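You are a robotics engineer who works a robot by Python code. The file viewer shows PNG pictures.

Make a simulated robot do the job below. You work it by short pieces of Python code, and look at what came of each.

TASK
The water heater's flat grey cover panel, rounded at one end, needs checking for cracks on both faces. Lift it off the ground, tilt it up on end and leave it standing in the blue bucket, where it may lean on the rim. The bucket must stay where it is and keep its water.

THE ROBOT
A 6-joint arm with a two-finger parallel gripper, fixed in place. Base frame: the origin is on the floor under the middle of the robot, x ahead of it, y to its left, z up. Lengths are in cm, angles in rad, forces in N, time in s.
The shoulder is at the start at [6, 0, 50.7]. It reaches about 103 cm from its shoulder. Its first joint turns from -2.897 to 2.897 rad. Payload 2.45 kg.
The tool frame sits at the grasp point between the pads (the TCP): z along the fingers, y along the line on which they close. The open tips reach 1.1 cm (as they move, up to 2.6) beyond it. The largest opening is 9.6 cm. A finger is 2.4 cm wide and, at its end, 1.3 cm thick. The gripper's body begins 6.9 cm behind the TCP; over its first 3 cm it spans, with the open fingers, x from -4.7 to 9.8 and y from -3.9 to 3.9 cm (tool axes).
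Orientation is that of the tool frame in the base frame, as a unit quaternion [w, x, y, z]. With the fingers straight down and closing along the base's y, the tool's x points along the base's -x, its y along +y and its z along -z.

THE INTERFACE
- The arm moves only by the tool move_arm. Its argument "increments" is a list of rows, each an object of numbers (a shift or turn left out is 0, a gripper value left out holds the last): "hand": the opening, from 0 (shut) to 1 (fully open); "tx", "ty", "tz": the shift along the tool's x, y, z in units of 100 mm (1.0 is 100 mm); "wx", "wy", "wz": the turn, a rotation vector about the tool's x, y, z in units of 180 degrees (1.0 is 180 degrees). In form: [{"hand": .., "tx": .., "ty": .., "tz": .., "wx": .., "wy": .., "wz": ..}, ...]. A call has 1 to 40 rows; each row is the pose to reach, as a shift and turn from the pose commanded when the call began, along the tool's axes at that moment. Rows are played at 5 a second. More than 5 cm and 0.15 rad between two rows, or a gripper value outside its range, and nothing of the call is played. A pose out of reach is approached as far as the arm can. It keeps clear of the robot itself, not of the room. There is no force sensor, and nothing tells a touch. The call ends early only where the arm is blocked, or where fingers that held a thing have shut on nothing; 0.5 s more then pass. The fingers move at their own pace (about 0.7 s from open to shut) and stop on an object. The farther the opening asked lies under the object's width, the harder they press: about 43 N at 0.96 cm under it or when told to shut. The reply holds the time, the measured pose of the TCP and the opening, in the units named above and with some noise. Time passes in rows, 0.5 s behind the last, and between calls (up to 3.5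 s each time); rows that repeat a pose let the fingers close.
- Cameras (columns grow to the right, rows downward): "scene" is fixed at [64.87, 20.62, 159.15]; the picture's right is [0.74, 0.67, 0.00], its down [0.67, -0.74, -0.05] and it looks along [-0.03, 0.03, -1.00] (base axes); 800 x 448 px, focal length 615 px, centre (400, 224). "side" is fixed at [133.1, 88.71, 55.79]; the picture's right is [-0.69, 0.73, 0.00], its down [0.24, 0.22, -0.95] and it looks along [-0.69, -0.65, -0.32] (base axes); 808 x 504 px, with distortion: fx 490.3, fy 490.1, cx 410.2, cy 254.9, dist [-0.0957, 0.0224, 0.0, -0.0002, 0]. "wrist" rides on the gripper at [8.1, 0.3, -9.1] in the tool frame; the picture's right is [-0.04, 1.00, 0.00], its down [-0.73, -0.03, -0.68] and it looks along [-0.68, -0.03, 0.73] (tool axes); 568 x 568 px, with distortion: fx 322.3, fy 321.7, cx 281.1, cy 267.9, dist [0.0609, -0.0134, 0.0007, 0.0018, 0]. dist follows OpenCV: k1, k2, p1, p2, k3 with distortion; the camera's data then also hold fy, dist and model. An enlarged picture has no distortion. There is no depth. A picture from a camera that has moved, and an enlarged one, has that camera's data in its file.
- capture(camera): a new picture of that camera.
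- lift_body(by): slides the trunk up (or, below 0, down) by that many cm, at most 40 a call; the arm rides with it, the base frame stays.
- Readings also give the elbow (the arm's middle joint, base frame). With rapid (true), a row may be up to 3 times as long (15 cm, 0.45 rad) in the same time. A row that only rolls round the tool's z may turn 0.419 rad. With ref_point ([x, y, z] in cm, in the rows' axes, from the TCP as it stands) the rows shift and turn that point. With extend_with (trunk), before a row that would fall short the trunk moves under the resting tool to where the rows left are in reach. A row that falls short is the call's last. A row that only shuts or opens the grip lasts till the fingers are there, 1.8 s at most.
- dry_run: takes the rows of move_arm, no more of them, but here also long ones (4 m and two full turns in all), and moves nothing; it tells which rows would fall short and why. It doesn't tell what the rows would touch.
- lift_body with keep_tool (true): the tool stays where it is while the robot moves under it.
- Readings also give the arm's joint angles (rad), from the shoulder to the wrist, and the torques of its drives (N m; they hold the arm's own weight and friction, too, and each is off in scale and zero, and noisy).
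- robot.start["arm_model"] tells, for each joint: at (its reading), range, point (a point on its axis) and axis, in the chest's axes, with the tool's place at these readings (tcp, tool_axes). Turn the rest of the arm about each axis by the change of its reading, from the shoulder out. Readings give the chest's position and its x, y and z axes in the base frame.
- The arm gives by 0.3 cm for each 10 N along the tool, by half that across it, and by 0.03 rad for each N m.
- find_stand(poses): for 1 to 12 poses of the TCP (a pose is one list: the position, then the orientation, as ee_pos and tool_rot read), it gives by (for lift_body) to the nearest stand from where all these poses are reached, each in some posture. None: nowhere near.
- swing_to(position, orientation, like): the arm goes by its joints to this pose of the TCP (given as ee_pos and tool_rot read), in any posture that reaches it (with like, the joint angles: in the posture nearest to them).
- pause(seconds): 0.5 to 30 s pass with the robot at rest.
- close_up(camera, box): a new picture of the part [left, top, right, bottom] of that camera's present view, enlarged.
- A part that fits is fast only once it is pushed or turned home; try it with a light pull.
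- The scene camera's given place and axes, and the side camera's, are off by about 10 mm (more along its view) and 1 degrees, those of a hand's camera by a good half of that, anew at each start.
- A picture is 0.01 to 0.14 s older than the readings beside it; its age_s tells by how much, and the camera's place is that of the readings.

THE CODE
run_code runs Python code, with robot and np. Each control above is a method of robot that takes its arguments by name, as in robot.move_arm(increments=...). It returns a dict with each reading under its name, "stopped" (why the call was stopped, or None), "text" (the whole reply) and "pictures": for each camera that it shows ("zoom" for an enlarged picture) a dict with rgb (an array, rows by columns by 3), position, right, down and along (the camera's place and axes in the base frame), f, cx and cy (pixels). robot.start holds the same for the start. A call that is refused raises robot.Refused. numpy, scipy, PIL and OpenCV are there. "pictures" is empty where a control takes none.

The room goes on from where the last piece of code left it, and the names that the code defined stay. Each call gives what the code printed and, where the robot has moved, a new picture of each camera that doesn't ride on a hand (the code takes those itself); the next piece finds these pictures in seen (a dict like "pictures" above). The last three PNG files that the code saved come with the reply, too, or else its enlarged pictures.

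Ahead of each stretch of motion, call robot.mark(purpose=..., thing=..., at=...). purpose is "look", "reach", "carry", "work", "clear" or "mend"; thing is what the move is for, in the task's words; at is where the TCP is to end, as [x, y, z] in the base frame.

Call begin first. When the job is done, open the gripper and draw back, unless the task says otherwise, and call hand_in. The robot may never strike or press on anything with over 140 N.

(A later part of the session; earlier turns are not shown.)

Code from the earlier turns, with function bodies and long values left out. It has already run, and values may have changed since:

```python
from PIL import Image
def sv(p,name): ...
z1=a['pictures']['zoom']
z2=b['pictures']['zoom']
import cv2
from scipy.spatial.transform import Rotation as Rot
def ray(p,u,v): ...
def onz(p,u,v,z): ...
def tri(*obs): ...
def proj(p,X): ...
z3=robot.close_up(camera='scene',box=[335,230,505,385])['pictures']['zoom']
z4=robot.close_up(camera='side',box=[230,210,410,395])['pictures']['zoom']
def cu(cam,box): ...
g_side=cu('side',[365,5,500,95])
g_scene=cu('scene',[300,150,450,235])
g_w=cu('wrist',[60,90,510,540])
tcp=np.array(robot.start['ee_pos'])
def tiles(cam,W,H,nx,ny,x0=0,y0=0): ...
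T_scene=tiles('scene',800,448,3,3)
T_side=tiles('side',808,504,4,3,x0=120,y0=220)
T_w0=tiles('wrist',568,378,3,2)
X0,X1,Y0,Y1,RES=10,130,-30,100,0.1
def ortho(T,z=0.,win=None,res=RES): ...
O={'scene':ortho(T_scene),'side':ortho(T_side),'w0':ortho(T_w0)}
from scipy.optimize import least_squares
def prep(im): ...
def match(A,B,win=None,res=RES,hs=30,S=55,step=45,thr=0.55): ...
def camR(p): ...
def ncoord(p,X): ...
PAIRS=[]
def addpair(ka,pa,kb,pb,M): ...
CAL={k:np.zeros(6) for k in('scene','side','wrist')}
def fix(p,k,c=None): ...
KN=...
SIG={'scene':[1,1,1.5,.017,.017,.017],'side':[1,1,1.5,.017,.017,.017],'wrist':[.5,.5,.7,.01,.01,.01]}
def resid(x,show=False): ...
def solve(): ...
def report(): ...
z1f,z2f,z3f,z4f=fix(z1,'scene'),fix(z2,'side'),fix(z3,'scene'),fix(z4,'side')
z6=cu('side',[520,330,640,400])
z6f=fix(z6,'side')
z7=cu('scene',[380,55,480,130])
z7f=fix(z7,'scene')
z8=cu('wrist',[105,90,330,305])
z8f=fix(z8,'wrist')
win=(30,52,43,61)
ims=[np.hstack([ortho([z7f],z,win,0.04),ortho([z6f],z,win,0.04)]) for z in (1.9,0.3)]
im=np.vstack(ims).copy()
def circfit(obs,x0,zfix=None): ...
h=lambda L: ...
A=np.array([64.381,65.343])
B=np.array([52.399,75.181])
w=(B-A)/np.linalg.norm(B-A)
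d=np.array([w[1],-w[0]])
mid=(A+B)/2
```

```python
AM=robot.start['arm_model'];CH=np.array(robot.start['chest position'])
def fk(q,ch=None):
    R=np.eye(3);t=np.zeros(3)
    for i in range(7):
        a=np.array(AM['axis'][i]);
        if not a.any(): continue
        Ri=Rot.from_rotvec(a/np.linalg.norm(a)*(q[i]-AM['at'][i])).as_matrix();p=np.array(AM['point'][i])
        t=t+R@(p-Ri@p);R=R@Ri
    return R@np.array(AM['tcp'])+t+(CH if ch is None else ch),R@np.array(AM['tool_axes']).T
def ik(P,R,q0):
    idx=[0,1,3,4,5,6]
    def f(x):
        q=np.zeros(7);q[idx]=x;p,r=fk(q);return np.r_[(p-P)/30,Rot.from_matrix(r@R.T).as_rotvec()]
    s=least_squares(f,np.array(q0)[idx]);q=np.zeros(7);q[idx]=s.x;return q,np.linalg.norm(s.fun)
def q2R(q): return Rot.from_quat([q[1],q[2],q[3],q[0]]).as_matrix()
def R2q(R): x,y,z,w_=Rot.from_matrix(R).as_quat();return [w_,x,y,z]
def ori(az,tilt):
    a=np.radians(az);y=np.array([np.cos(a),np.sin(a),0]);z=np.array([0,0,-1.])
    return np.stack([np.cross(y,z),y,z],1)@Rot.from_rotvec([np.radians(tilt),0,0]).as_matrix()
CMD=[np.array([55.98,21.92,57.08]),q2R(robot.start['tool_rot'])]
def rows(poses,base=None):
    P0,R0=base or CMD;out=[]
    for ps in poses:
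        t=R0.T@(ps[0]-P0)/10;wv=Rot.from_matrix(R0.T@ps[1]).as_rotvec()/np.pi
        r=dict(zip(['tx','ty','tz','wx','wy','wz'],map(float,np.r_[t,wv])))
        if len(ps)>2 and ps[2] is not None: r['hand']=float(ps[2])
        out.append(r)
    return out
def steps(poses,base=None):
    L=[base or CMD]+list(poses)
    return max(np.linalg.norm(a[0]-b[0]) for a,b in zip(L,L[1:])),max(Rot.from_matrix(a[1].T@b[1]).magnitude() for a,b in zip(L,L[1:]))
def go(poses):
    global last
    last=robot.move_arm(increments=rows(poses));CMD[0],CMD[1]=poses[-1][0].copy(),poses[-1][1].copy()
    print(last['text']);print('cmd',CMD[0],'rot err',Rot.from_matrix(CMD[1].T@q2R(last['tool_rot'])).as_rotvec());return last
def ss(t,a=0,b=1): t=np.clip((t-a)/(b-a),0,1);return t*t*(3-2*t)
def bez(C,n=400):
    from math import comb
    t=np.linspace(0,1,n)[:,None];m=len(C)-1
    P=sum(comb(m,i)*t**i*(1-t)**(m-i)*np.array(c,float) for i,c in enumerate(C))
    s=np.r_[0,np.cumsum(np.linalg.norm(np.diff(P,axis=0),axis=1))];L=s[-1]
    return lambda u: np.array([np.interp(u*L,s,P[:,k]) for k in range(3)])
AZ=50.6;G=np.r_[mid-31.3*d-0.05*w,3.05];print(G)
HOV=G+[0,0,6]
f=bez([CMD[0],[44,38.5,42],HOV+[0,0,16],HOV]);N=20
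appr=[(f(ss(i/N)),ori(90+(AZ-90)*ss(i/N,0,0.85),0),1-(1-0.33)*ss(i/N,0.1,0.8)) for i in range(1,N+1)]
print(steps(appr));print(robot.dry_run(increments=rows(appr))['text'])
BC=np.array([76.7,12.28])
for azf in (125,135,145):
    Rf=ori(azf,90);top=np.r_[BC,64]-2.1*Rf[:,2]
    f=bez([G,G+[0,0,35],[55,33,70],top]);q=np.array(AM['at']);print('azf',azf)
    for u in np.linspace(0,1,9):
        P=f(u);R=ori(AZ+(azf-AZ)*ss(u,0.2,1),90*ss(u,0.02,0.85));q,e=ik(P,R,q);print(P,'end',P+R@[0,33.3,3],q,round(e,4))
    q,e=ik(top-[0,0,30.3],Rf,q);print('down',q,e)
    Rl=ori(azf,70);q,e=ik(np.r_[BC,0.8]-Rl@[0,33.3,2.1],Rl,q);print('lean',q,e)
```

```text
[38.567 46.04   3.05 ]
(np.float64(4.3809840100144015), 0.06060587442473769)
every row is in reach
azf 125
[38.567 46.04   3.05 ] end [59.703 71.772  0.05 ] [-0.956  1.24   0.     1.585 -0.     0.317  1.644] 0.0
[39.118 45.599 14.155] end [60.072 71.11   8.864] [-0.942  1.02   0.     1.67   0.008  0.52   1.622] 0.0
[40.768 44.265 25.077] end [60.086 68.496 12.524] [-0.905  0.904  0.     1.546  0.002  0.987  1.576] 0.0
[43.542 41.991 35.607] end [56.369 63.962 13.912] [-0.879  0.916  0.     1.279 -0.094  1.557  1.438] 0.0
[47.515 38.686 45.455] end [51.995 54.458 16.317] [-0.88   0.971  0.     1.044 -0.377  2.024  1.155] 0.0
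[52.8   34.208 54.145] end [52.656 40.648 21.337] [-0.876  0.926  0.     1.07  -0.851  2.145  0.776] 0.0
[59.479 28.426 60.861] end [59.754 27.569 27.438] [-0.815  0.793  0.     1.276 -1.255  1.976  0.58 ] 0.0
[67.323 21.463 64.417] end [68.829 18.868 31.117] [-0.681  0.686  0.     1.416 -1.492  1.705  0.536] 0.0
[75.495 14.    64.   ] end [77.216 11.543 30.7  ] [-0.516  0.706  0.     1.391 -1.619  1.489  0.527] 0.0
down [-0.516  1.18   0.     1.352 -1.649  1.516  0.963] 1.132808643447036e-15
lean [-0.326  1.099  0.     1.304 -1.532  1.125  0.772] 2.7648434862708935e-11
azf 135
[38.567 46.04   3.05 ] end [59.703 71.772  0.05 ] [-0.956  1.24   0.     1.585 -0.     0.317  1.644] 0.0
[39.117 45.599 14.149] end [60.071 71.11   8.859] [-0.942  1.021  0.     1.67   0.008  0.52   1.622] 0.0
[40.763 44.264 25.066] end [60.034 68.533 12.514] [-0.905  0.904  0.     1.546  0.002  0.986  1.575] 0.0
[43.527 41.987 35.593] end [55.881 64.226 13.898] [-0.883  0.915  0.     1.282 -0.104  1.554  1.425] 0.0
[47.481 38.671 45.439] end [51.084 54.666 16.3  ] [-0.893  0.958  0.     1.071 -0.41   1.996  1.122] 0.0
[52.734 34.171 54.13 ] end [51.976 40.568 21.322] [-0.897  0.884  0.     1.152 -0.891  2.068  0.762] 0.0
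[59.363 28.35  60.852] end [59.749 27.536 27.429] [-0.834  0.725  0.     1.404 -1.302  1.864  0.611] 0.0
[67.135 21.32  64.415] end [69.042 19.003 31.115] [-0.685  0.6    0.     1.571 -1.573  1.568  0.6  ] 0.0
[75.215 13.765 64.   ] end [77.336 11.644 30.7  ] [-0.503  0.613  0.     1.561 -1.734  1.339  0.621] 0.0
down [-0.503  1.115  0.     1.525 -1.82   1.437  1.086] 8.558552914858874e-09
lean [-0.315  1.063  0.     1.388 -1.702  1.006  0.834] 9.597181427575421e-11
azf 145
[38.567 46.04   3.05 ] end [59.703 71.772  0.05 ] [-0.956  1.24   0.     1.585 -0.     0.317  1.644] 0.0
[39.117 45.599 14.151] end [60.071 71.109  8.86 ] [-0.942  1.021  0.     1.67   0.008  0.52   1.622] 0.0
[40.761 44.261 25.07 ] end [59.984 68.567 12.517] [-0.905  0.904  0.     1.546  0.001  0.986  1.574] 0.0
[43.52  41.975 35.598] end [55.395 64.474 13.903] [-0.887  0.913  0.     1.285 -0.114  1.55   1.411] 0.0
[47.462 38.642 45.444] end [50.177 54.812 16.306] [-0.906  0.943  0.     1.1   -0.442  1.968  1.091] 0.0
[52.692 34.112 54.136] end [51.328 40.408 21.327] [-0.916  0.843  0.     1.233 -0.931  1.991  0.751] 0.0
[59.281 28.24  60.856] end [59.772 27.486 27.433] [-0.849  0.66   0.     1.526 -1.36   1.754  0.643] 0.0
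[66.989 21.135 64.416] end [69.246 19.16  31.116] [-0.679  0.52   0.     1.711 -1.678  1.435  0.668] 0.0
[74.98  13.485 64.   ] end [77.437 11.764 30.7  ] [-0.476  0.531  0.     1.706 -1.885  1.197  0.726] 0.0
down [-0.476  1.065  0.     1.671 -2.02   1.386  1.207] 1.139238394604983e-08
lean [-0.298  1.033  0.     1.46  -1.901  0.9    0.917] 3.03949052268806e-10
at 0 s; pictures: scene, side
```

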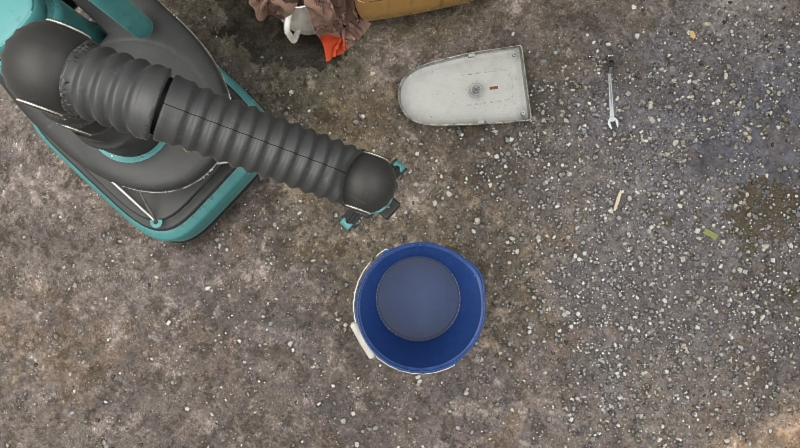

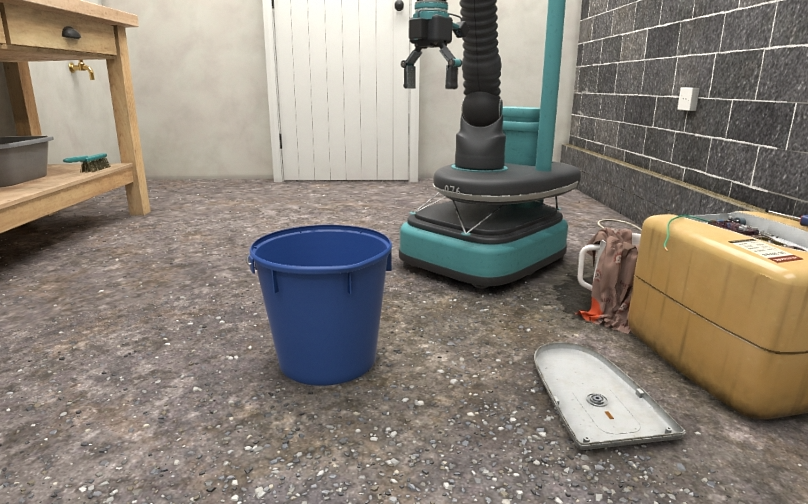

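```python
robot.mark(purpose='reach',thing='grey cover panel',at=[float(x) for x in G])
r_h=go(appr)
w1=robot.capture(camera='wrist')['pictures']['wrist'];sv(w1,'w1.png')
w1z=cu('wrist',[170,60,400,290]);Image.fromarray(w1z['rgb']).resize((1136,1136),Image.LANCZOS).save('w1z.png')
s1=cu('side',[490,285,625,370]);sv(s1,'s1.png')
T_w1=tiles('wrist',568,378,3,2)
```

```text
time_s: 4.4
ee_pos: [38.6, 46.15, 9.21]
tool_rot: [0.0, 0.335, 0.942, -0.001]
finger_gap: 3.23
joint angles: [-0.956, 1.107, 0.0, 1.667, -0.005, 0.37, 1.642]
joint torques: [0.29, -29.58, -1.66, -4.01, -0.32, -0.34, 0.24]
elbow: [28.73, 31.87, 66.0]
joints allow a turn about the tool's z of: [1.396, -4.538]
trunk travel left (down, up): [-4.2, 10.8]
chest position: [0.03, -0.01, 50.71]
chest axes: [[1.0, 0.0, -0.0001], [0.0, 1.0, -0.0004], [0.0001, 0.0004, 1.0]]
cmd [38.567 46.04   9.05 ] rot err [ 0.002 -0.001 -0.004]
at 4 s; pictures: scene, side, w1.png, w1z.png, s1.png
```

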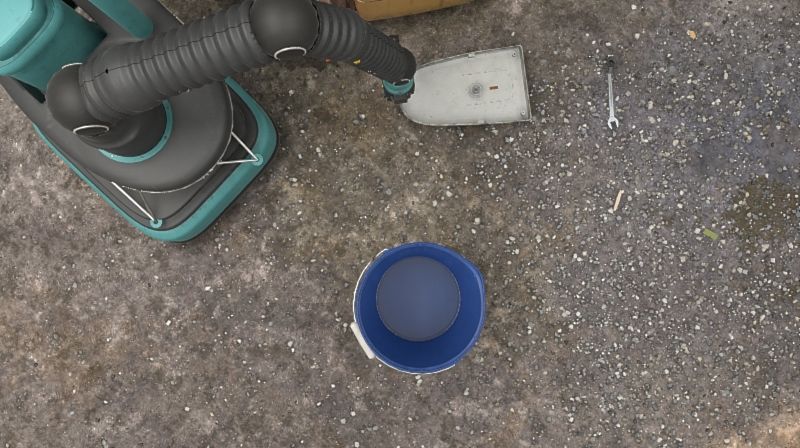

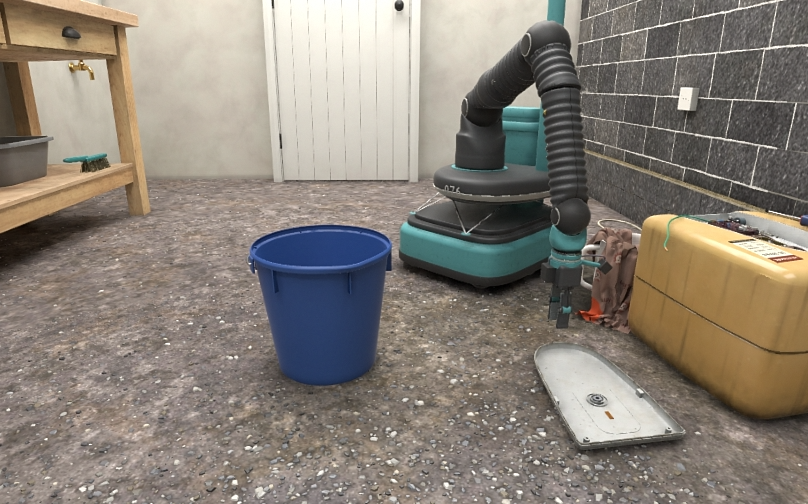

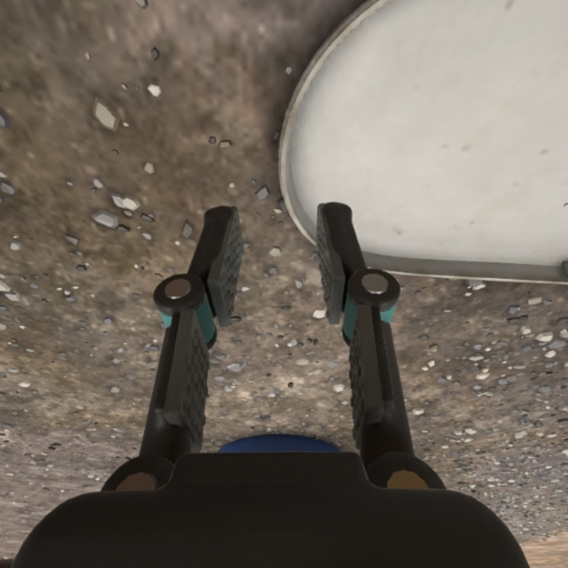

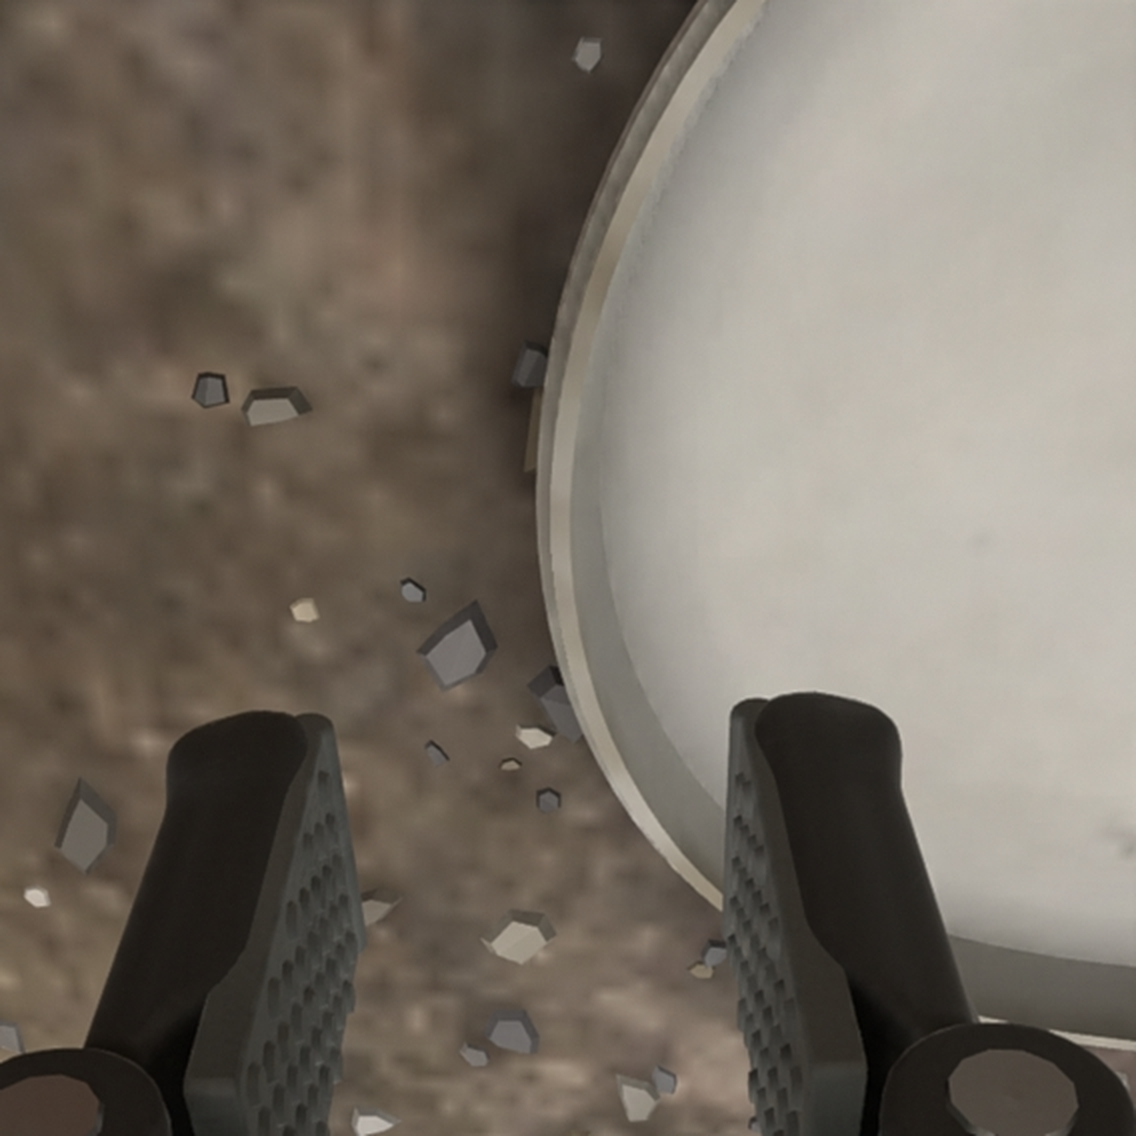

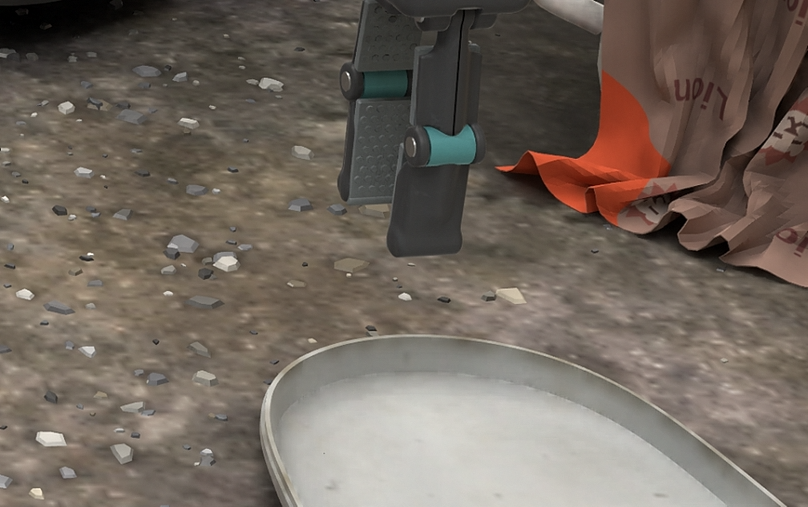

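```python
win1=(22,68,22,66)
Oa=ortho([fix(p,'side') for p in T_side],0.08,win1,0.06);Ob=ortho([fix(p,'wrist') for p in T_w1],0.08,win1,0.06);Oc=ortho([fix(p,'scene') for p in T_scene],0.08,win1,0.06)
def addpair2(ka,pa,kb,pb,M):
    z=np.full((len(M),1),0.08)
    PAIRS.append((ka,pa,ncoord(fix(pa,ka),np.hstack([M[:,:2],z])),kb,pb,ncoord(fix(pb,kb),np.hstack([M[:,2:4],z]))));print(ka,kb,len(M),np.median(M[:,2:4]-M[:,:2],0))
addpair2('side',T_side[0],'wrist',T_w1[0],match(Oa,Ob,win1,0.06,S=20,step=30))
addpair2('scene',T_scene[0],'wrist',T_w1[0],match(Oc,Ob,win1,0.06,S=20,step=30))
Ph=np.array(r_h['ee_pos']);Rh=q2R(r_h['tool_rot'])
print(T_w1[0]['position'],w1['position'],Ph+Rh@[8.1,.3,-9.1])
for pt in([-1.2,-1.62,2.55],[0,2.6,2.55],[0,2.9,2.3]): print(pt,proj(fix(s1,'side'),Ph+Rh@pt))
for pt in([1.2,-1.62,2.55],[1.2,1.62,2.55],[-1.2,-1.62,2.55],[-1.2,1.62,2.55]): print(pt,2*proj(fix(w1z,'wrist'),Ph+Rh@pt))
KN.append(('side',s1,Ph+Rh@[-1.2,-1.62,2.55],(347,205),3))
KN.append(('wrist',w1z,Ph+Rh@[0,0,2.55],(538/2,825/2),8))
solve();report()
q=fix(w1z,'wrist')
for uv,z in(((536,480),1.6),((550,480),1.9),((570,480),1.9),((600,440),0.6),((640,190),1.9),((590,740),1.9),((700,885),1.9),((740,10),1.9)):
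    P=onz(q,uv[0]/2,uv[1]/2,z);print(uv,P,Rh.T@(P-Ph))
```

```text
side wrist 144 [-0.402  0.177]
scene wrist 121 [-0.34   0.137]
[32.53 51.39 18.26] [32.53 51.39 18.26] [32.514 51.514 18.304]
[-1.2, -1.62, 2.55] [[353.909 207.951]]
[0, 2.6, 2.55] [[430.481 257.132]]
[0, 2.9, 2.3] [[434.725 254.873]]
[1.2, -1.62, 2.55] [[357.985 725.944]]
[1.2, 1.62, 2.55] [[755.206 713.052]]
[-1.2, -1.62, 2.55] [[389.575 949.698]]
[-1.2, 1.62, 2.55] [[742.817 939.695]]
scene side median err 0.031373182935645706 [ 0.004 -0.003]
scene wrist median err 0.03141866836872044 [-0.002  0.003]
side wrist median err 0.04638907553844723 [0.032 0.006]
scene wrist median err 0.031487143417070915 [ 0.008 -0.006]
side [0.661 4.526]
side [1.583 5.954]
side [-4.997  5.659]
side [-5.661 -1.012]
scene [-2.486  1.932]
wrist [ 0.567 -5.811]
wrist [-2.657 -4.778]
wrist [-9.381 -3.302]
wrist [-6.702 -5.133]
side [1.888 3.645]
wrist [3.729 0.482]
{'scene': array([-0.776,  1.309,  0.149, -0.007, -0.004, -0.015]), 'side': array([ 0.345, -0.283,  0.169,  0.001,  0.005, -0.009]), 'wrist': array([ 0.14 , -0.322, -0.127, -0.002,  0.001, -0.006])}
bossA (array([64.235, 65.681,  1.461]), [0.02, 0.02])
bossB (array([52.156, 75.499,  1.404]), [0.05, 0.05])
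centre (array([51.147, 61.935,  0.847]), [0.04, 0.04])
cornerA (array([66.847, 65.557,  1.735]), [0.17, 0.17])
cornerB (array([51.913, 77.99 ,  1.95 ]), [0.02, 0.02])
orange (array([54.2  , 65.595,  0.402]), [0.02, 0.02])
clipB (array([44.27 , 67.582,  1.594]), [0.03, 0.03])
(536, 480) [37.851 46.615  1.6  ] [ 0.88  -0.098  7.61 ]
(550, 480) [37.849 46.819  1.9  ] [1.01  0.058 7.309]
(570, 480) [37.987 46.978  1.9  ] [1.003 0.268 7.309]
(600, 440) [38.303 47.154  0.6  ] [0.871 0.607 8.608]
(640, 190) [36.28  49.302  1.9  ] [3.794 0.994 7.306]
(590, 740) [40.581 45.064  1.9  ] [-2.217  0.423  7.311]
(700, 885) [43.171 44.722  1.9  ] [-4.442  1.793  7.31 ]
(740, 10) [35.727 50.868  1.9  ] [5.212 1.858 7.303]
at 4 s; pictures: none, as the robot has not moved
```

```python
AZ=50.9;T0=-7
Rg=ori(AZ,T0);dd=ori(AZ,0)[:,1]
G=np.array([38.5,46.55,2.92])-0.23*dd
P0=CMD[0].copy();N=7
down=[(np.r_[(P0+(G-P0)*ss(i/N,0,0.7))[:2],P0[2]+(G[2]-P0[2])*ss(i/N)],ori(AZ,T0*ss(i/N,0,0.7)),0.33-0.11*ss(i/N,0,0.5)) for i in range(1,N+1)]
down.append((G,Rg,0.0))
robot.mark(purpose='reach',thing='grey cover panel',at=[float(x) for x in G])
r_g=go(down)
w2=robot.capture(camera='wrist')['pictures']['wrist'];sv(w2,'w2.png')
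w2z=cu('wrist',[200,140,360,300]);sv(w2z,'w2z.png')
s2=cu('side',[505,310,715,460]);sv(s2,'s2.png')
```

```text
time_s: 6.8
ee_pos: [38.2, 46.51, 2.82]
tool_rot: [0.019, 0.336, 0.94, 0.053]
finger_gap: 0.75
joint angles: [-0.967, 1.223, 0.0, 1.662, -0.061, 0.143, 1.712]
joint torques: [-0.97, -30.25, -2.06, -3.99, -0.32, -0.63, 0.25]
elbow: [29.26, 33.31, 60.97]
joints allow a turn about the tool's z of: [1.396, -4.712]
trunk travel left (down, up): [-4.2, 10.8]
chest position: [0.03, -0.01, 50.71]
chest axes: [[1.0, 0.0, -0.0001], [0.0, 1.0, -0.0004], [0.0001, 0.0004, 1.0]]
cmd [38.355 46.372  2.92 ] rot err [ 0.009 -0.001  0.004]
at 7 s; pictures: scene, side, w2.png, w2z.png, s2.png
```

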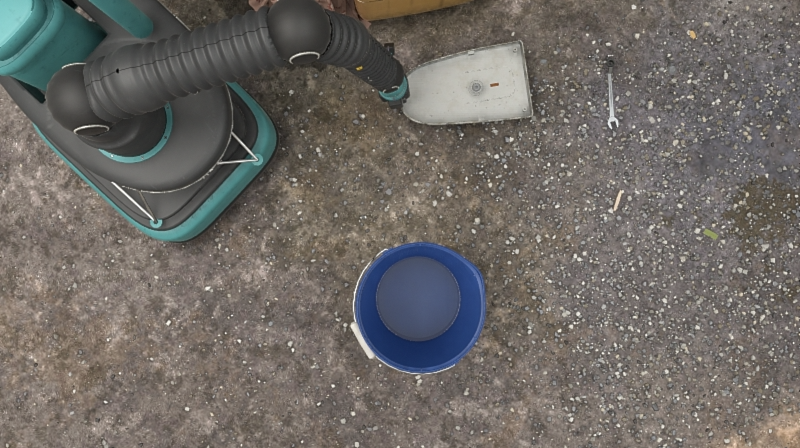

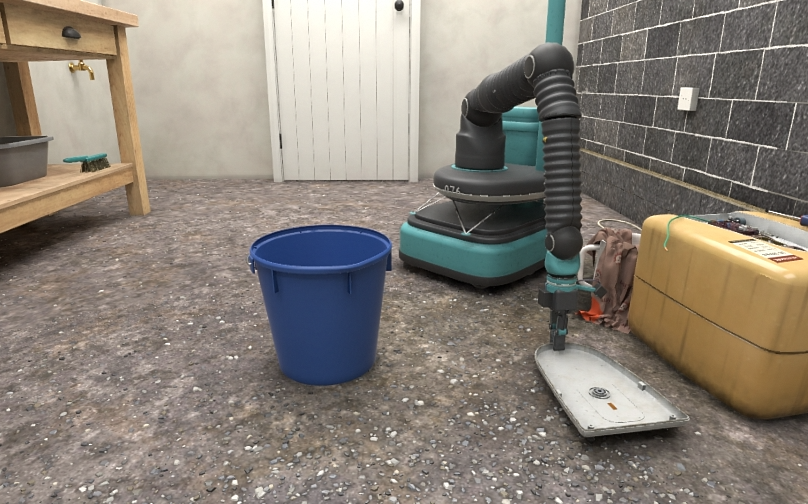

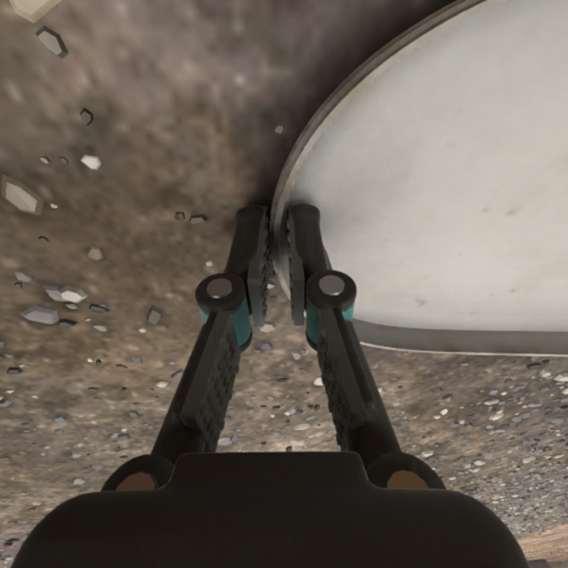

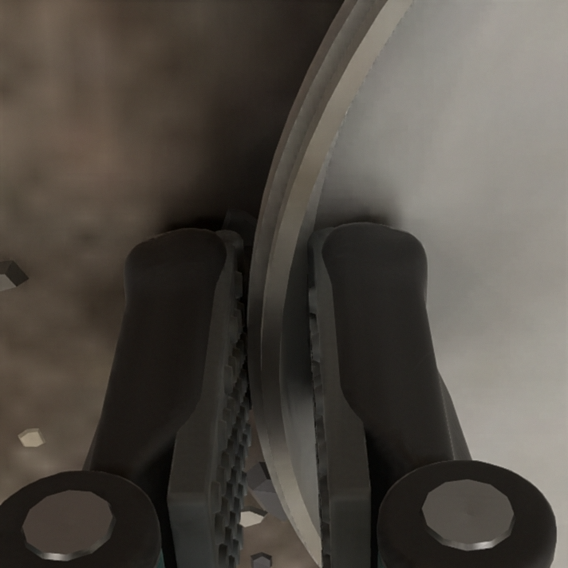

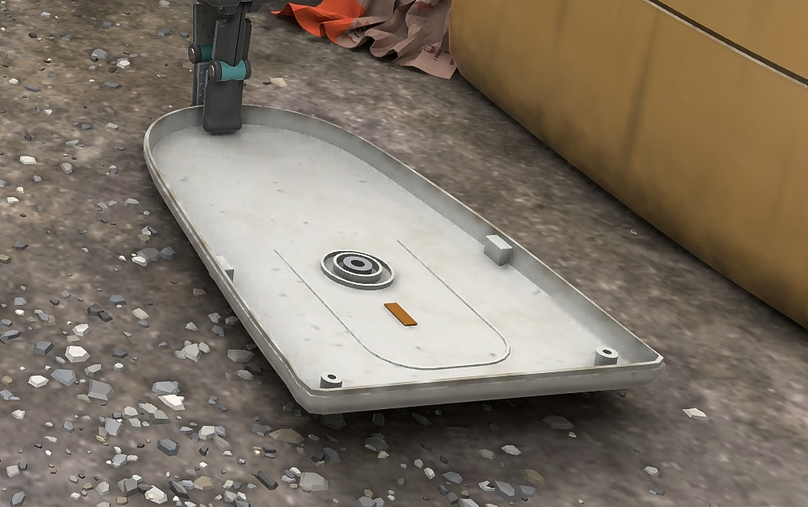

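```python
t2=cu('scene',[385,25,555,145]);sv(t2,'t2.png')
a,b=fix(z1,'scene'),fix(z2,'side')
FE={n:tri((a,*u),(b,*v))[0] for n,u,v in(('A',(599,328),(307,406)),('B',(567,107),(624,379)),('C',(422,241),(344,256)),('O',(489,235),(391,322)))}
A,B=FE['A'][:2],FE['B'][:2];w=(B-A)/np.linalg.norm(B-A);d=np.array([w[1],-w[0]]);mid=(A+B)/2
Rp0=ori(np.degrees(np.arctan2(d[1],d[0])),0);Pp0=np.r_[mid+2.0*d-0.1*w,0.95]   # panel frame: middle of the square end
LOC={k:Rp0.T@(v-Pp0) for k,v in FE.items()};LOC['apex']=Rp0.T@(np.array([38.46,46.52,1.9])-Pp0);print(LOC)
z3f,z4f,z8f=fix(z3,'scene'),fix(z4,'side'),fix(z8,'wrist')
def bucket():
    z3f,z4f,z8f=fix(z3,'scene'),fix(z4,'side'),fix(z8,'wrist')
    print('water',circfit([(z3f,[(395,76),(274,199),(395,321),(516,199),(309,113),(481,285)]),(z8f,h([(398,350),(440,490),(520,572),(690,629),(800,606),(865,560)]))],[75,12,10,4]))
    print('ledge inner',circfit([(z3f,[(400,50),(228,225),(404,398),(526,347)]),(z8f,h([(148,620),(650,1012),(360,938)])),(z4f,[(410,59)])],[75,12,14,27]))
bucket()
```

```text
{'A': array([-7.682, -2.   , -0.511]), 'B': array([ 7.882, -2.   , -0.454]), 'C': array([  0.11 , -13.162,   0.103]), 'O': array([ 0.05 , -8.396,  0.548]), 'apex': array([  0.233, -33.126,  -0.95 ])}
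water (array([76.86 , 12.504, 10.533,  4.052]), np.float64(0.05944616582347351))
ledge inner (array([76.893, 12.358, 12.977, 25.197]), np.float64(0.07912884888785676))
at 7 s; pictures: t2.png
```

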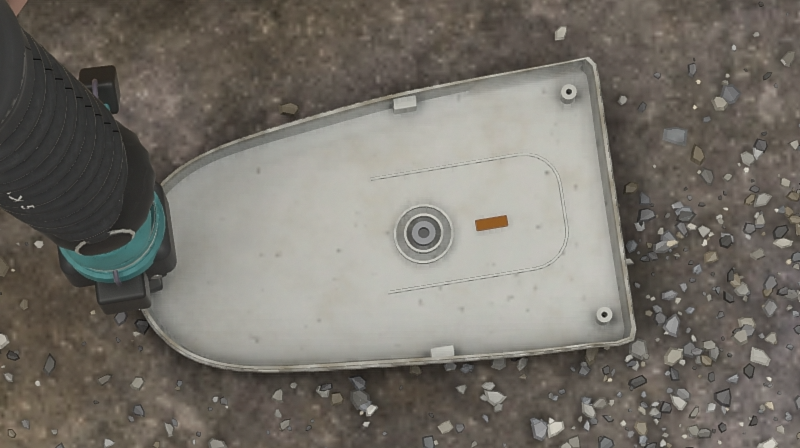

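```python
a,b=fix(t2,'scene'),fix(s2,'side')
M={n:tri((a,*u),(b,*v)) for n,u,v in(('A',(604,315),(331,377)),('B',(569,92),(607,352)),('C',(424,232),(358,263)),('O',(492,223),(400,314)))};print(M)
Pg=np.array(r_g['ee_pos']);Rgm=q2R(r_g['tool_rot'])
X=np.array([M[k][0] for k in 'ABCO']+[Pg+Rgm@[0,-0.1,0.95]]);L=np.array([LOC[k] for k in ['A','B','C','O','apex']])
Rp=Rot.align_vectors(X-X.mean(0),L-L.mean(0))[0].as_matrix();Pp=X.mean(0)-Rp@L.mean(0)
Rtp=Rgm.T@Rp;Ptp=Rgm.T@(Pp-Pg);print('in hand',Ptp,np.degrees(Rot.from_matrix(Rtp).as_rotvec()))
BC=np.array([76.87,12.42]);AZF=143
Rf=ori(AZF,90);top=np.r_[BC,31.0]-Rf@Ptp;print(top)
f=bez([G,G+[0,0,32],[54,34,69],top]);N=38
def prof(t):  # gentle start and stop, steady between
    tt=np.linspace(0,1,500);v=ss(tt,0,0.3)*(1-ss(tt,0.72,1))+0.03;s=np.cumsum(v);s=(s-s[0])/(s[-1]-s[0]);return np.interp(t,tt,s)
carry=[];q=np.array(r_g['joint angles'])
for i in range(1,N+1):
    u=prof(i/N);P=f(u);R=ori(AZ+(AZF-AZ)*ss(u,0.17,0.95),T0+(90-T0)*ss(u,0.03,0.92));carry.append((P,R,0.0))
    q,e=ik(P,R,q);cs=[P+R@(Ptp+[s,0,0]) for s in(-9.9,0,9.9)]
    if i%2==0: print(i,P,cs[0],cs[2],'to bucket %.1f'%min(np.linalg.norm(c[:2]-BC) for c in cs),q[[4,5,6]])
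print(steps(carry));print(robot.dry_run(increments=rows(carry))['text'])
Rl=ori(AZF,70)
print(robot.dry_run(increments=rows(carry+[(top-[0,0,30.5],Rf),(np.r_[BC,0.8]-Rl@Ptp,Rl)]))['text'])
```

```text
{'A': (array([63.883, 65.873,  3.871]), [0.0, 0.0]), 'B': (array([51.733, 75.535,  3.832]), [0.01, 0.01]), 'C': (array([50.954, 62.074,  2.452]), [0.01, 0.01]), 'O': (array([53.936, 65.743,  2.354]), [0.02, 0.02])}
in hand [ 0.078 33.045  3.008] [ 1.938  0.117 -0.6  ]
[74.515 14.293 64.045]
2 [38.356 46.371  3.294] [66.894 65.914  4.335] [51.528 78.401  4.335] to bucket 54.4 [-0.072  0.131  1.72 ]
4 [38.369 46.36   4.601] [66.908 65.903  5.643] [51.542 78.391  5.643] to bucket 54.4 [-0.067  0.14   1.714]
6 [38.455 46.292  7.38 ] [66.995 65.837  8.332] [51.629 78.325  8.332] to bucket 54.3 [-0.054  0.167  1.699]
8 [38.742 46.063 11.752] [67.291 65.619 11.792] [51.925 78.106 11.792] to bucket 54.1 [-0.025  0.252  1.662]
10 [39.388 45.543 17.417] [67.879 65.027 14.947] [52.513 77.514 14.947] to bucket 53.4 [-0.002  0.436  1.623]
12 [40.461 44.67  23.655] [67.902 64.661 16.96 ] [52.112 76.608 16.96 ] to bucket 53.0 [-0.002  0.712  1.564]
14 [41.914 43.476 29.822] [66.311 64.893 17.84 ] [49.359 75.124 17.84 ] to bucket 53.5 [-0.042  1.036  1.465]
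16 [43.742 41.957 35.814] [63.376 64.326 18.161] [45.018 71.745 18.161] to bucket 53.6 [-0.136  1.362  1.334]
18 [45.956 40.096 41.576] [60.048 61.756 18.56 ] [40.593 65.436 18.56 ] to bucket 52.1 [-0.295  1.637  1.163]
20 [48.573 37.867 47.028] [57.784 56.806 19.571] [37.994 56.162 19.571] to bucket 48.3 [-0.526  1.801  0.962]
22 [51.617 35.239 52.065] [57.839 50.142 21.46 ] [38.696 45.086 21.46 ] to bucket 42.3 [-0.799  1.829  0.781]
24 [55.107 32.179 56.534] [60.579 43.027 24.132] [42.964 33.985 24.132] to bucket 34.7 [-1.071  1.756  0.672]
26 [59.045 28.669 60.23 ] [65.362 36.532 27.128] [49.775 24.321 27.128] to bucket 26.4 [-1.327  1.635  0.64 ]
28 [63.376 24.739 62.902] [70.997 31.05  29.743] [57.388 16.668 29.743] to bucket 17.1 [-1.554  1.503  0.657]
30 [67.654 20.786 64.269] [75.991 26.709 31.21 ] [63.681 11.2   31.21 ] to bucket 9.6 [-1.716  1.383  0.686]
32 [71.075 17.573 64.518] [79.388 23.606 31.474] [67.47   7.794 31.474] to bucket 4.8 [-1.79   1.3    0.694]
34 [73.247 15.508 64.302] [81.56  21.541 31.258] [69.644  5.728 31.258] to bucket 1.8 [-1.822  1.26   0.697]
36 [74.247 14.55  64.107] [82.559 20.584 31.063] [70.643  4.771 31.063] to bucket 0.4 [-1.837  1.241  0.7  ]
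38 [74.515 14.293 64.045] [82.828 20.326 31.   ] [70.912  4.514 31.   ] to bucket 0.0 [-1.841  1.237  0.701]
(np.float64(3.2241596862497466), 0.15222593232704235)
every row is in reach
every row is in reach
at 7 s; pictures: scene, side
```

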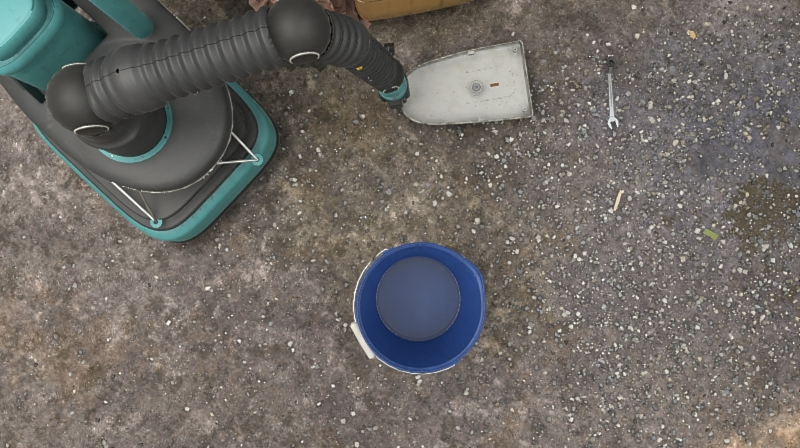

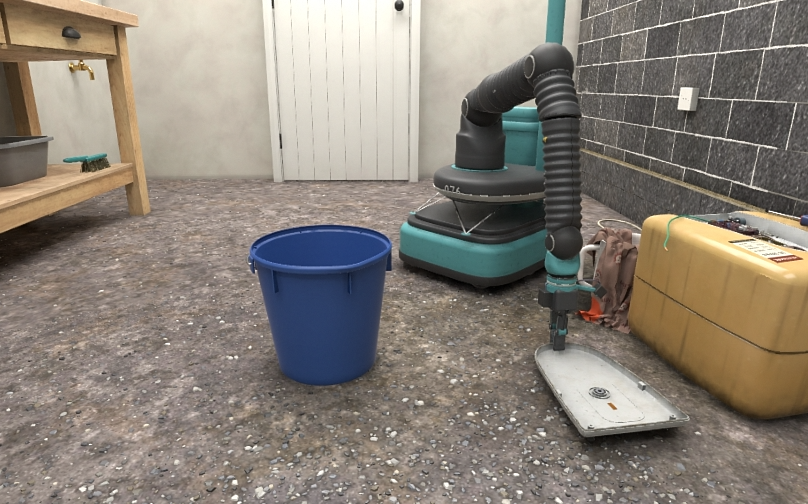

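```python
TF=89;Rf=ori(AZF,TF);top=np.r_[BC,31.0]-Rf@Ptp
f=bez([G,G+[0,0,32],[54,34,69],top]);N=40;carry=[]
for i in range(1,N+1):
    u=prof(i/N);carry.append((f(u),ori(AZ+(AZF-AZ)*ss(u,0.17,0.95),T0+(TF-T0)*ss(u,0.02,0.92)),0.0))
print(steps(carry))
robot.mark(purpose='carry',thing='grey cover panel',at=[float(x) for x in top])
r_c=go(carry)
w3=robot.capture(camera='wrist')['pictures']['wrist'];sv(w3,'w3.png')
s3=cu('side',[200,20,460,280]);sv(s3,'s3.png')
t3=cu('scene',[335,230,505,385]);sv(t3,'t3.png')
```

```text
(np.float64(3.0804626288810364), 0.14306757270362064)
time_s: 15.1
ee_pos: [74.91, 13.93, 64.1]
tool_rot: [0.312, -0.319, 0.639, -0.627]
finger_gap: 0.03
joint angles: [-0.489, 0.543, 0.0, 1.669, -1.826, 1.213, 0.679]
joint torques: [-0.47, -25.73, -1.57, -9.27, -1.57, 0.59, 0.17]
elbow: [27.95, 11.77, 84.29]
joints allow a turn about the tool's z of: [2.269, -3.665]
trunk travel left (down, up): [-4.2, 10.8]
chest position: [0.04, -0.02, 50.71]
chest axes: [[1.0, 0.0, -0.0001], [0.0, 1.0, -0.0002], [0.0001, 0.0002, 1.0]]
cmd [74.976 13.945 64.092] rot err [-0.002  0.    -0.001]
at 15 s; pictures: scene, side, w3.png, s3.png, t3.png
```

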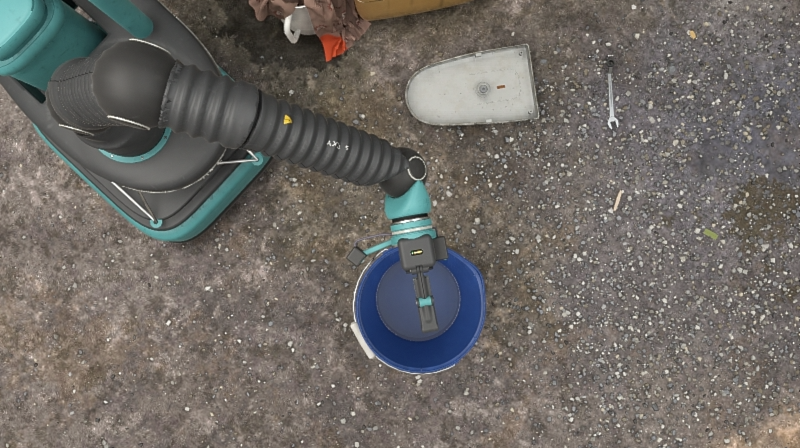

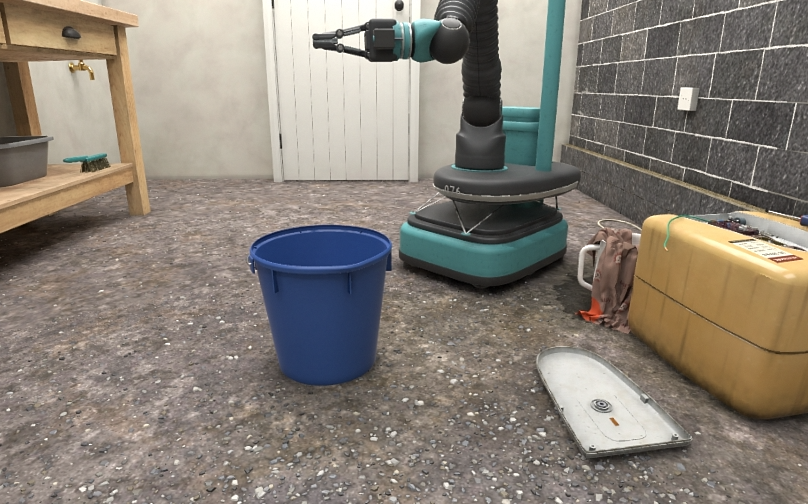

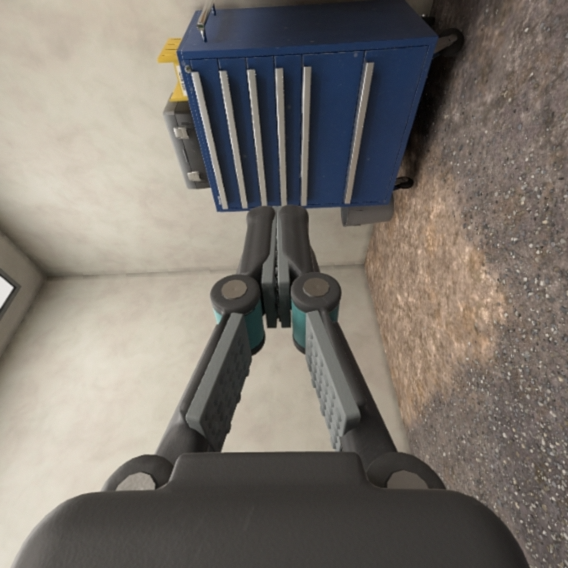

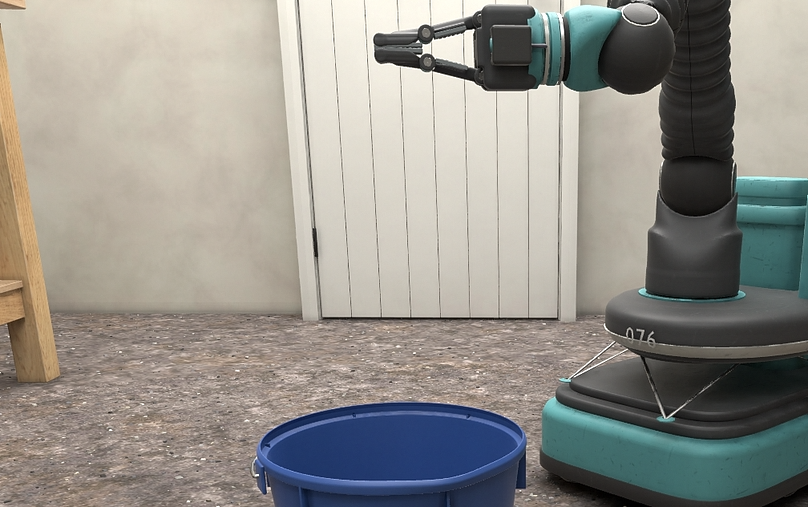

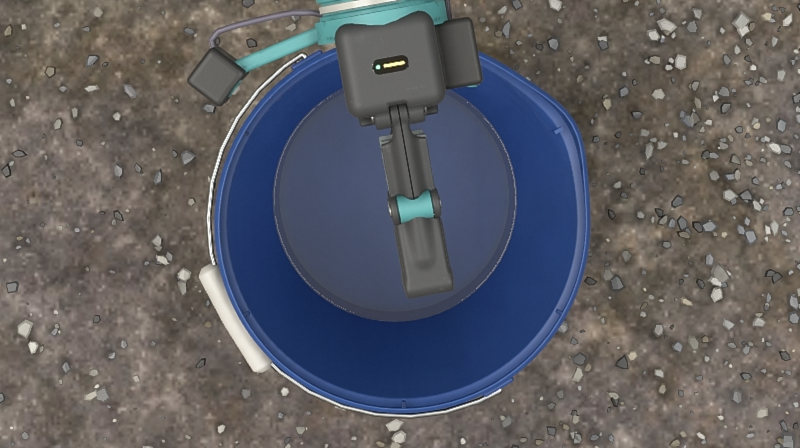

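```python
t4=cu('scene',[385,25,555,145]);sv(t4,'t4.png')
s4=cu('side',[515,335,705,465]);sv(s4,'s4.png')
s5=cu('side',[300,0,435,84]);sv(s5,'s5.png')
Pc=np.array(r_c['ee_pos']);Rc=q2R(r_c['tool_rot'])
print(proj(fix(t3,'scene'),Pc+Rc@[0,-0.6,2.55]),proj(fix(s5,'side'),Pc+Rc@[0,0,2.55]))
print(r_c['stopped'])
```

```text
[[424.753 296.757]] [[ 88.975 254.809]]
None
at 15 s; pictures: t4.png, s4.png, s5.png
```

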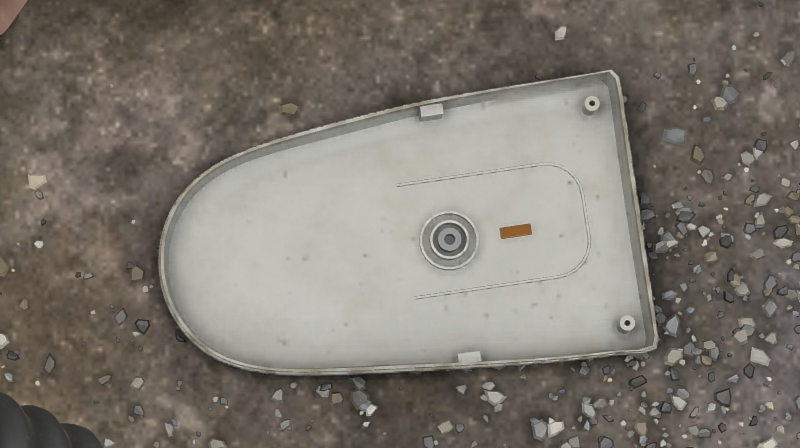

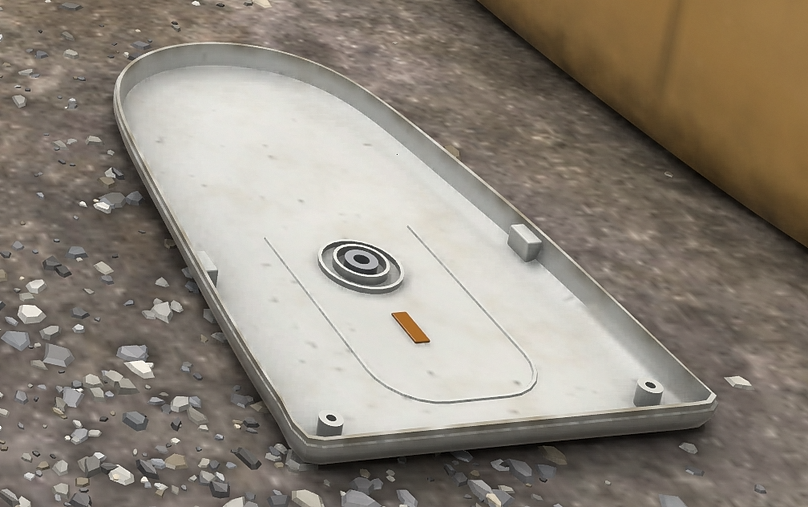

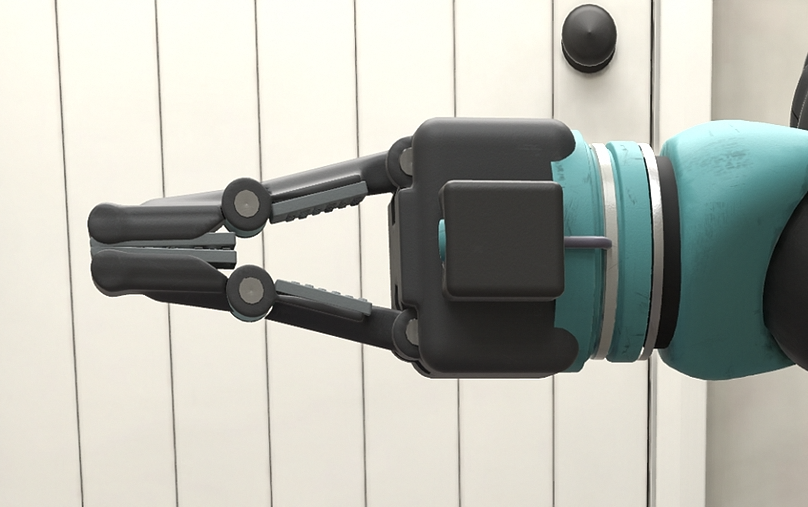

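```python
KN.append(('scene',t3,Pc+Rc@[0,-0.6,2.55],(429.5,295.5),1.5))
KN.append(('side',s5,Pc+Rc@[-1.1,0,2.55],(90,247),3))
solve();bucket()
a,b=fix(t4,'scene'),fix(s4,'side')
M={n:tri((a,*u),(b,*v)) for n,u,v in(('A',(627,323),(331,417)),('B',(592,103),(650,385)),('C',(449,239),(361,258)),('O',(516,231),(410,327)))};print(M)
a,b=fix(z1,'scene'),fix(z2,'side')
M0={n:tri((a,*u),(b,*v)) for n,u,v in(('A',(599,328),(307,406)),('B',(567,107),(624,379)),('C',(422,241),(344,256)),('O',(489,235),(391,322)))}
X1=np.array([M[k][0][:2] for k in 'ABCO']+[onz(fix(t4,'scene'),290,258,.3)[:2]]);X0_=np.array([M0[k][0][:2] for k in 'ABCO']+[onz(fix(z1,'scene'),263,258,.3)[:2]])
u0,u1=X0_-X0_.mean(0),X1-X1.mean(0);ang=np.arctan2(np.sum(u0[:,0]*u1[:,1]-u0[:,1]*u1[:,0]),np.sum(u0*u1))
R2=np.array([[np.cos(ang),-np.sin(ang)],[np.sin(ang),np.cos(ang)]])
apex=R2@(np.array([38.52,46.50])-X0_.mean(0))+X1.mean(0);AZ2=50.9+np.degrees(ang);print('apex',apex,'az',AZ2)
G2=np.r_[apex,2.9];Eh=np.array([0,33.15,2.85])
def dragpath(D,Y,thE=65,n=14):
    th=np.linspace(0,thE,200);u=th/thE;az=AZ2+Y*u**2;s=D*u**1.6
    E0=G2+ori(AZ2,0)@Eh;E=E0[:2]-np.cumsum(np.r_[0,np.diff(s)][:,None]*np.stack([np.cos(np.radians(az)),np.sin(np.radians(az))],1),0)
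    return [(np.r_[E[i],E0[2]]-ori(az[i],th[i])@Eh,ori(az[i],th[i]),E[i]) for i in np.linspace(0,199,n).astype(int)]
for D in (20,25,30,35):
    for Y in (30,45,60,75):
        q=np.array(r_g['joint angles']);Q=[];em=0
        pth=dragpath(D,Y,n=8)
        for P,R,E in pth: q,e=ik(P,R,q);Q.append(q);em=max(em,e)
        Q=np.array(Q);print(D,Y,'tcp',pth[-1][0],'end',pth[-1][2],'q6max %.2f elbow min %.2f err %.3f'%(Q[:,5].max(),Q[:,3].min(),em))
```

```text
scene side median err 0.03416343880148857 [ 0.003 -0.003]
scene wrist median err 0.03104525870804305 [-0.006  0.004]
side wrist median err 0.04716278131299859 [0.035 0.007]
scene wrist median err 0.033433757494640344 [ 0.011 -0.006]
side [0.474 4.272]
side [1.377 5.712]
side [-4.899  5.423]
side [-5.7   -1.338]
scene [-0.274  0.95 ]
wrist [ 1.185 -5.636]
wrist [-2.076 -4.663]
wrist [-9.063 -3.383]
wrist [-6.335 -5.221]
side [1.836 3.826]
wrist [4.497 0.591]
scene [-3.033  0.635]
side [-2.043  3.849]
{'scene': array([-0.896,  1.405,  0.175, -0.007, -0.004, -0.014]), 'side': array([ 0.246, -0.294,  0.226,  0.001,  0.006, -0.009]), 'wrist': array([ 0.134, -0.316, -0.137, -0.002,  0.   , -0.005])}
water (array([76.813, 12.471, 10.529,  4.064]), np.float64(0.061738048316538396))
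ledge inner (array([76.856, 12.313, 12.974, 25.19 ]), np.float64(0.06935961522133738))
{'A': (array([65.404, 67.25 ,  1.448]), [0.0, 0.0]), 'B': (array([53.234, 76.889,  1.424]), [0.02, 0.02]), 'C': (array([52.413, 63.305,  0.924]), [0.01, 0.01]), 'O': (array([55.403, 67.023,  0.437]), [0.02, 0.02])}
apex [40.004 47.709] az 51.75798721265914
20 30 tcp [50.591 44.504 31.299] end [52.229 55.813] q6max 2.32 elbow min 0.20 err 0.007
20 45 tcp [55.815 43.907 31.299] end [54.47  55.255] q6max 2.10 elbow min 0.34 err 0.000
20 60 tcp [60.981 44.472 31.299] end [56.745 55.085] q6max 1.90 elbow min 0.47 err 0.000
20 75 tcp [65.815 46.144 31.299] end [58.977 55.299] q6max 1.81 elbow min 0.46 err 0.000
25 30 tcp [48.518 40.021 31.299] end [50.156 51.33 ] q6max 2.01 elbow min 0.88 err 0.000
25 45 tcp [54.302 39.285 31.299] end [52.957 50.632] q6max 1.87 elbow min 0.89 err 0.000
25 60 tcp [60.036 39.807 31.299] end [55.8  50.42] q6max 1.74 elbow min 0.88 err 0.000
25 75 tcp [65.429 41.533 31.299] end [58.59  50.687] q6max 1.65 elbow min 0.83 err 0.000
30 30 tcp [46.444 35.539 31.299] end [48.082 46.847] q6max 1.86 elbow min 1.17 err 0.000
30 45 tcp [52.788 34.662 31.299] end [51.444 46.009] q6max 1.74 elbow min 1.14 err 0.000
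30 60 tcp [59.091 35.142 31.299] end [54.855 45.755] q6max 1.64 elbow min 1.11 err 0.000
30 75 tcp [65.042 36.921 31.299] end [58.204 46.076] q6max 1.55 elbow min 1.06 err 0.000
35 30 tcp [44.37  31.056 31.299] end [46.008 42.364] q6max 1.74 elbow min 1.35 err 0.000
35 45 tcp [51.275 30.039 31.299] end [49.93  41.387] q6max 1.64 elbow min 1.32 err 0.000
35 60 tcp [58.146 30.477 31.299] end [53.911 41.09 ] q6max 1.55 elbow min 1.29 err 0.000
35 75 tcp [64.656 32.31  31.299] end [57.817 41.464] q6max 1.47 elbow min 1.23 err 0.000
at 15 s; pictures: none, as the robot has not moved
```

```python
G2=np.r_[apex+[0.1,-0.08],2.9]
f=bez([CMD[0],[56,33,56],G2+[0,0,30],G2]);N=32;back=[];q=np.array(r_c['joint angles']);Q=[]
for i in range(1,N+1):
    t=i/N;u=ss(t);u=u+0.5*u*(1-u)*ss(t,0.5,1)
    back.append((f(u),ori(AZF+(AZ2-AZF)*ss(t,0,0.8),TF*(1-ss(t,0,0.72))),0.27))
    q,e=ik(*back[-1][:2],q);Q.append(q)
print(steps(back),np.array(Q)[:,5].max(),np.array([b_[0] for b_ in back[-9:]]))
dr=robot.dry_run(increments=rows(back))['text'];print(dr)
assert 'every row' in dr and steps(back)[0]<5 and steps(back)[1]<0.15
robot.mark(purpose='mend',thing='grey cover panel',at=[float(x) for x in G2])
r_b=go(back)
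w4z=cu('wrist',[200,140,360,300]);sv(w4z,'w4z.png')
w4=robot.capture(camera='wrist')['pictures']['wrist'];sv(w4,'w4.png')
s6=cu('side',[500,305,635,389]);sv(s6,'s6.png')
```

```text
(np.float64(4.284150066163831), 0.13692233888599378) 1.5920108243704805 [[40.742 47.04  13.174]
 [40.448 47.311 10.476]
 [40.273 47.473  8.223]
 [40.178 47.561  6.421]
 [40.131 47.604  5.045]
 [40.112 47.621  4.054]
 [40.106 47.627  3.395]
 [40.104 47.629  3.022]
 [40.104 47.629  2.9  ]]
every row is in reach
time_s: 21.8
ee_pos: [40.2, 47.81, 2.94]
tool_rot: [0.0, 0.327, 0.945, 0.002]
finger_gap: 2.6
joint angles: [-0.949, 1.265, 0.0, 1.503, 0.002, 0.37, 1.616]
joint torques: [-0.75, -30.89, -1.77, -4.52, -0.42, -0.37, 0.27]
elbow: [29.7, 33.3, 59.44]
joints allow a turn about the tool's z of: [1.396, -4.538]
trunk travel left (down, up): [-4.2, 10.8]
chest position: [0.03, -0.01, 50.71]
chest axes: [[1.0, 0.0, -0.0001], [0.0, 1.0, -0.0004], [0.0001, 0.0004, 1.0]]
cmd [40.104 47.629  2.9  ] rot err [-0.004  0.001 -0.001]
at 22 s; pictures: scene, side, w4z.png, w4.png, s6.png
```

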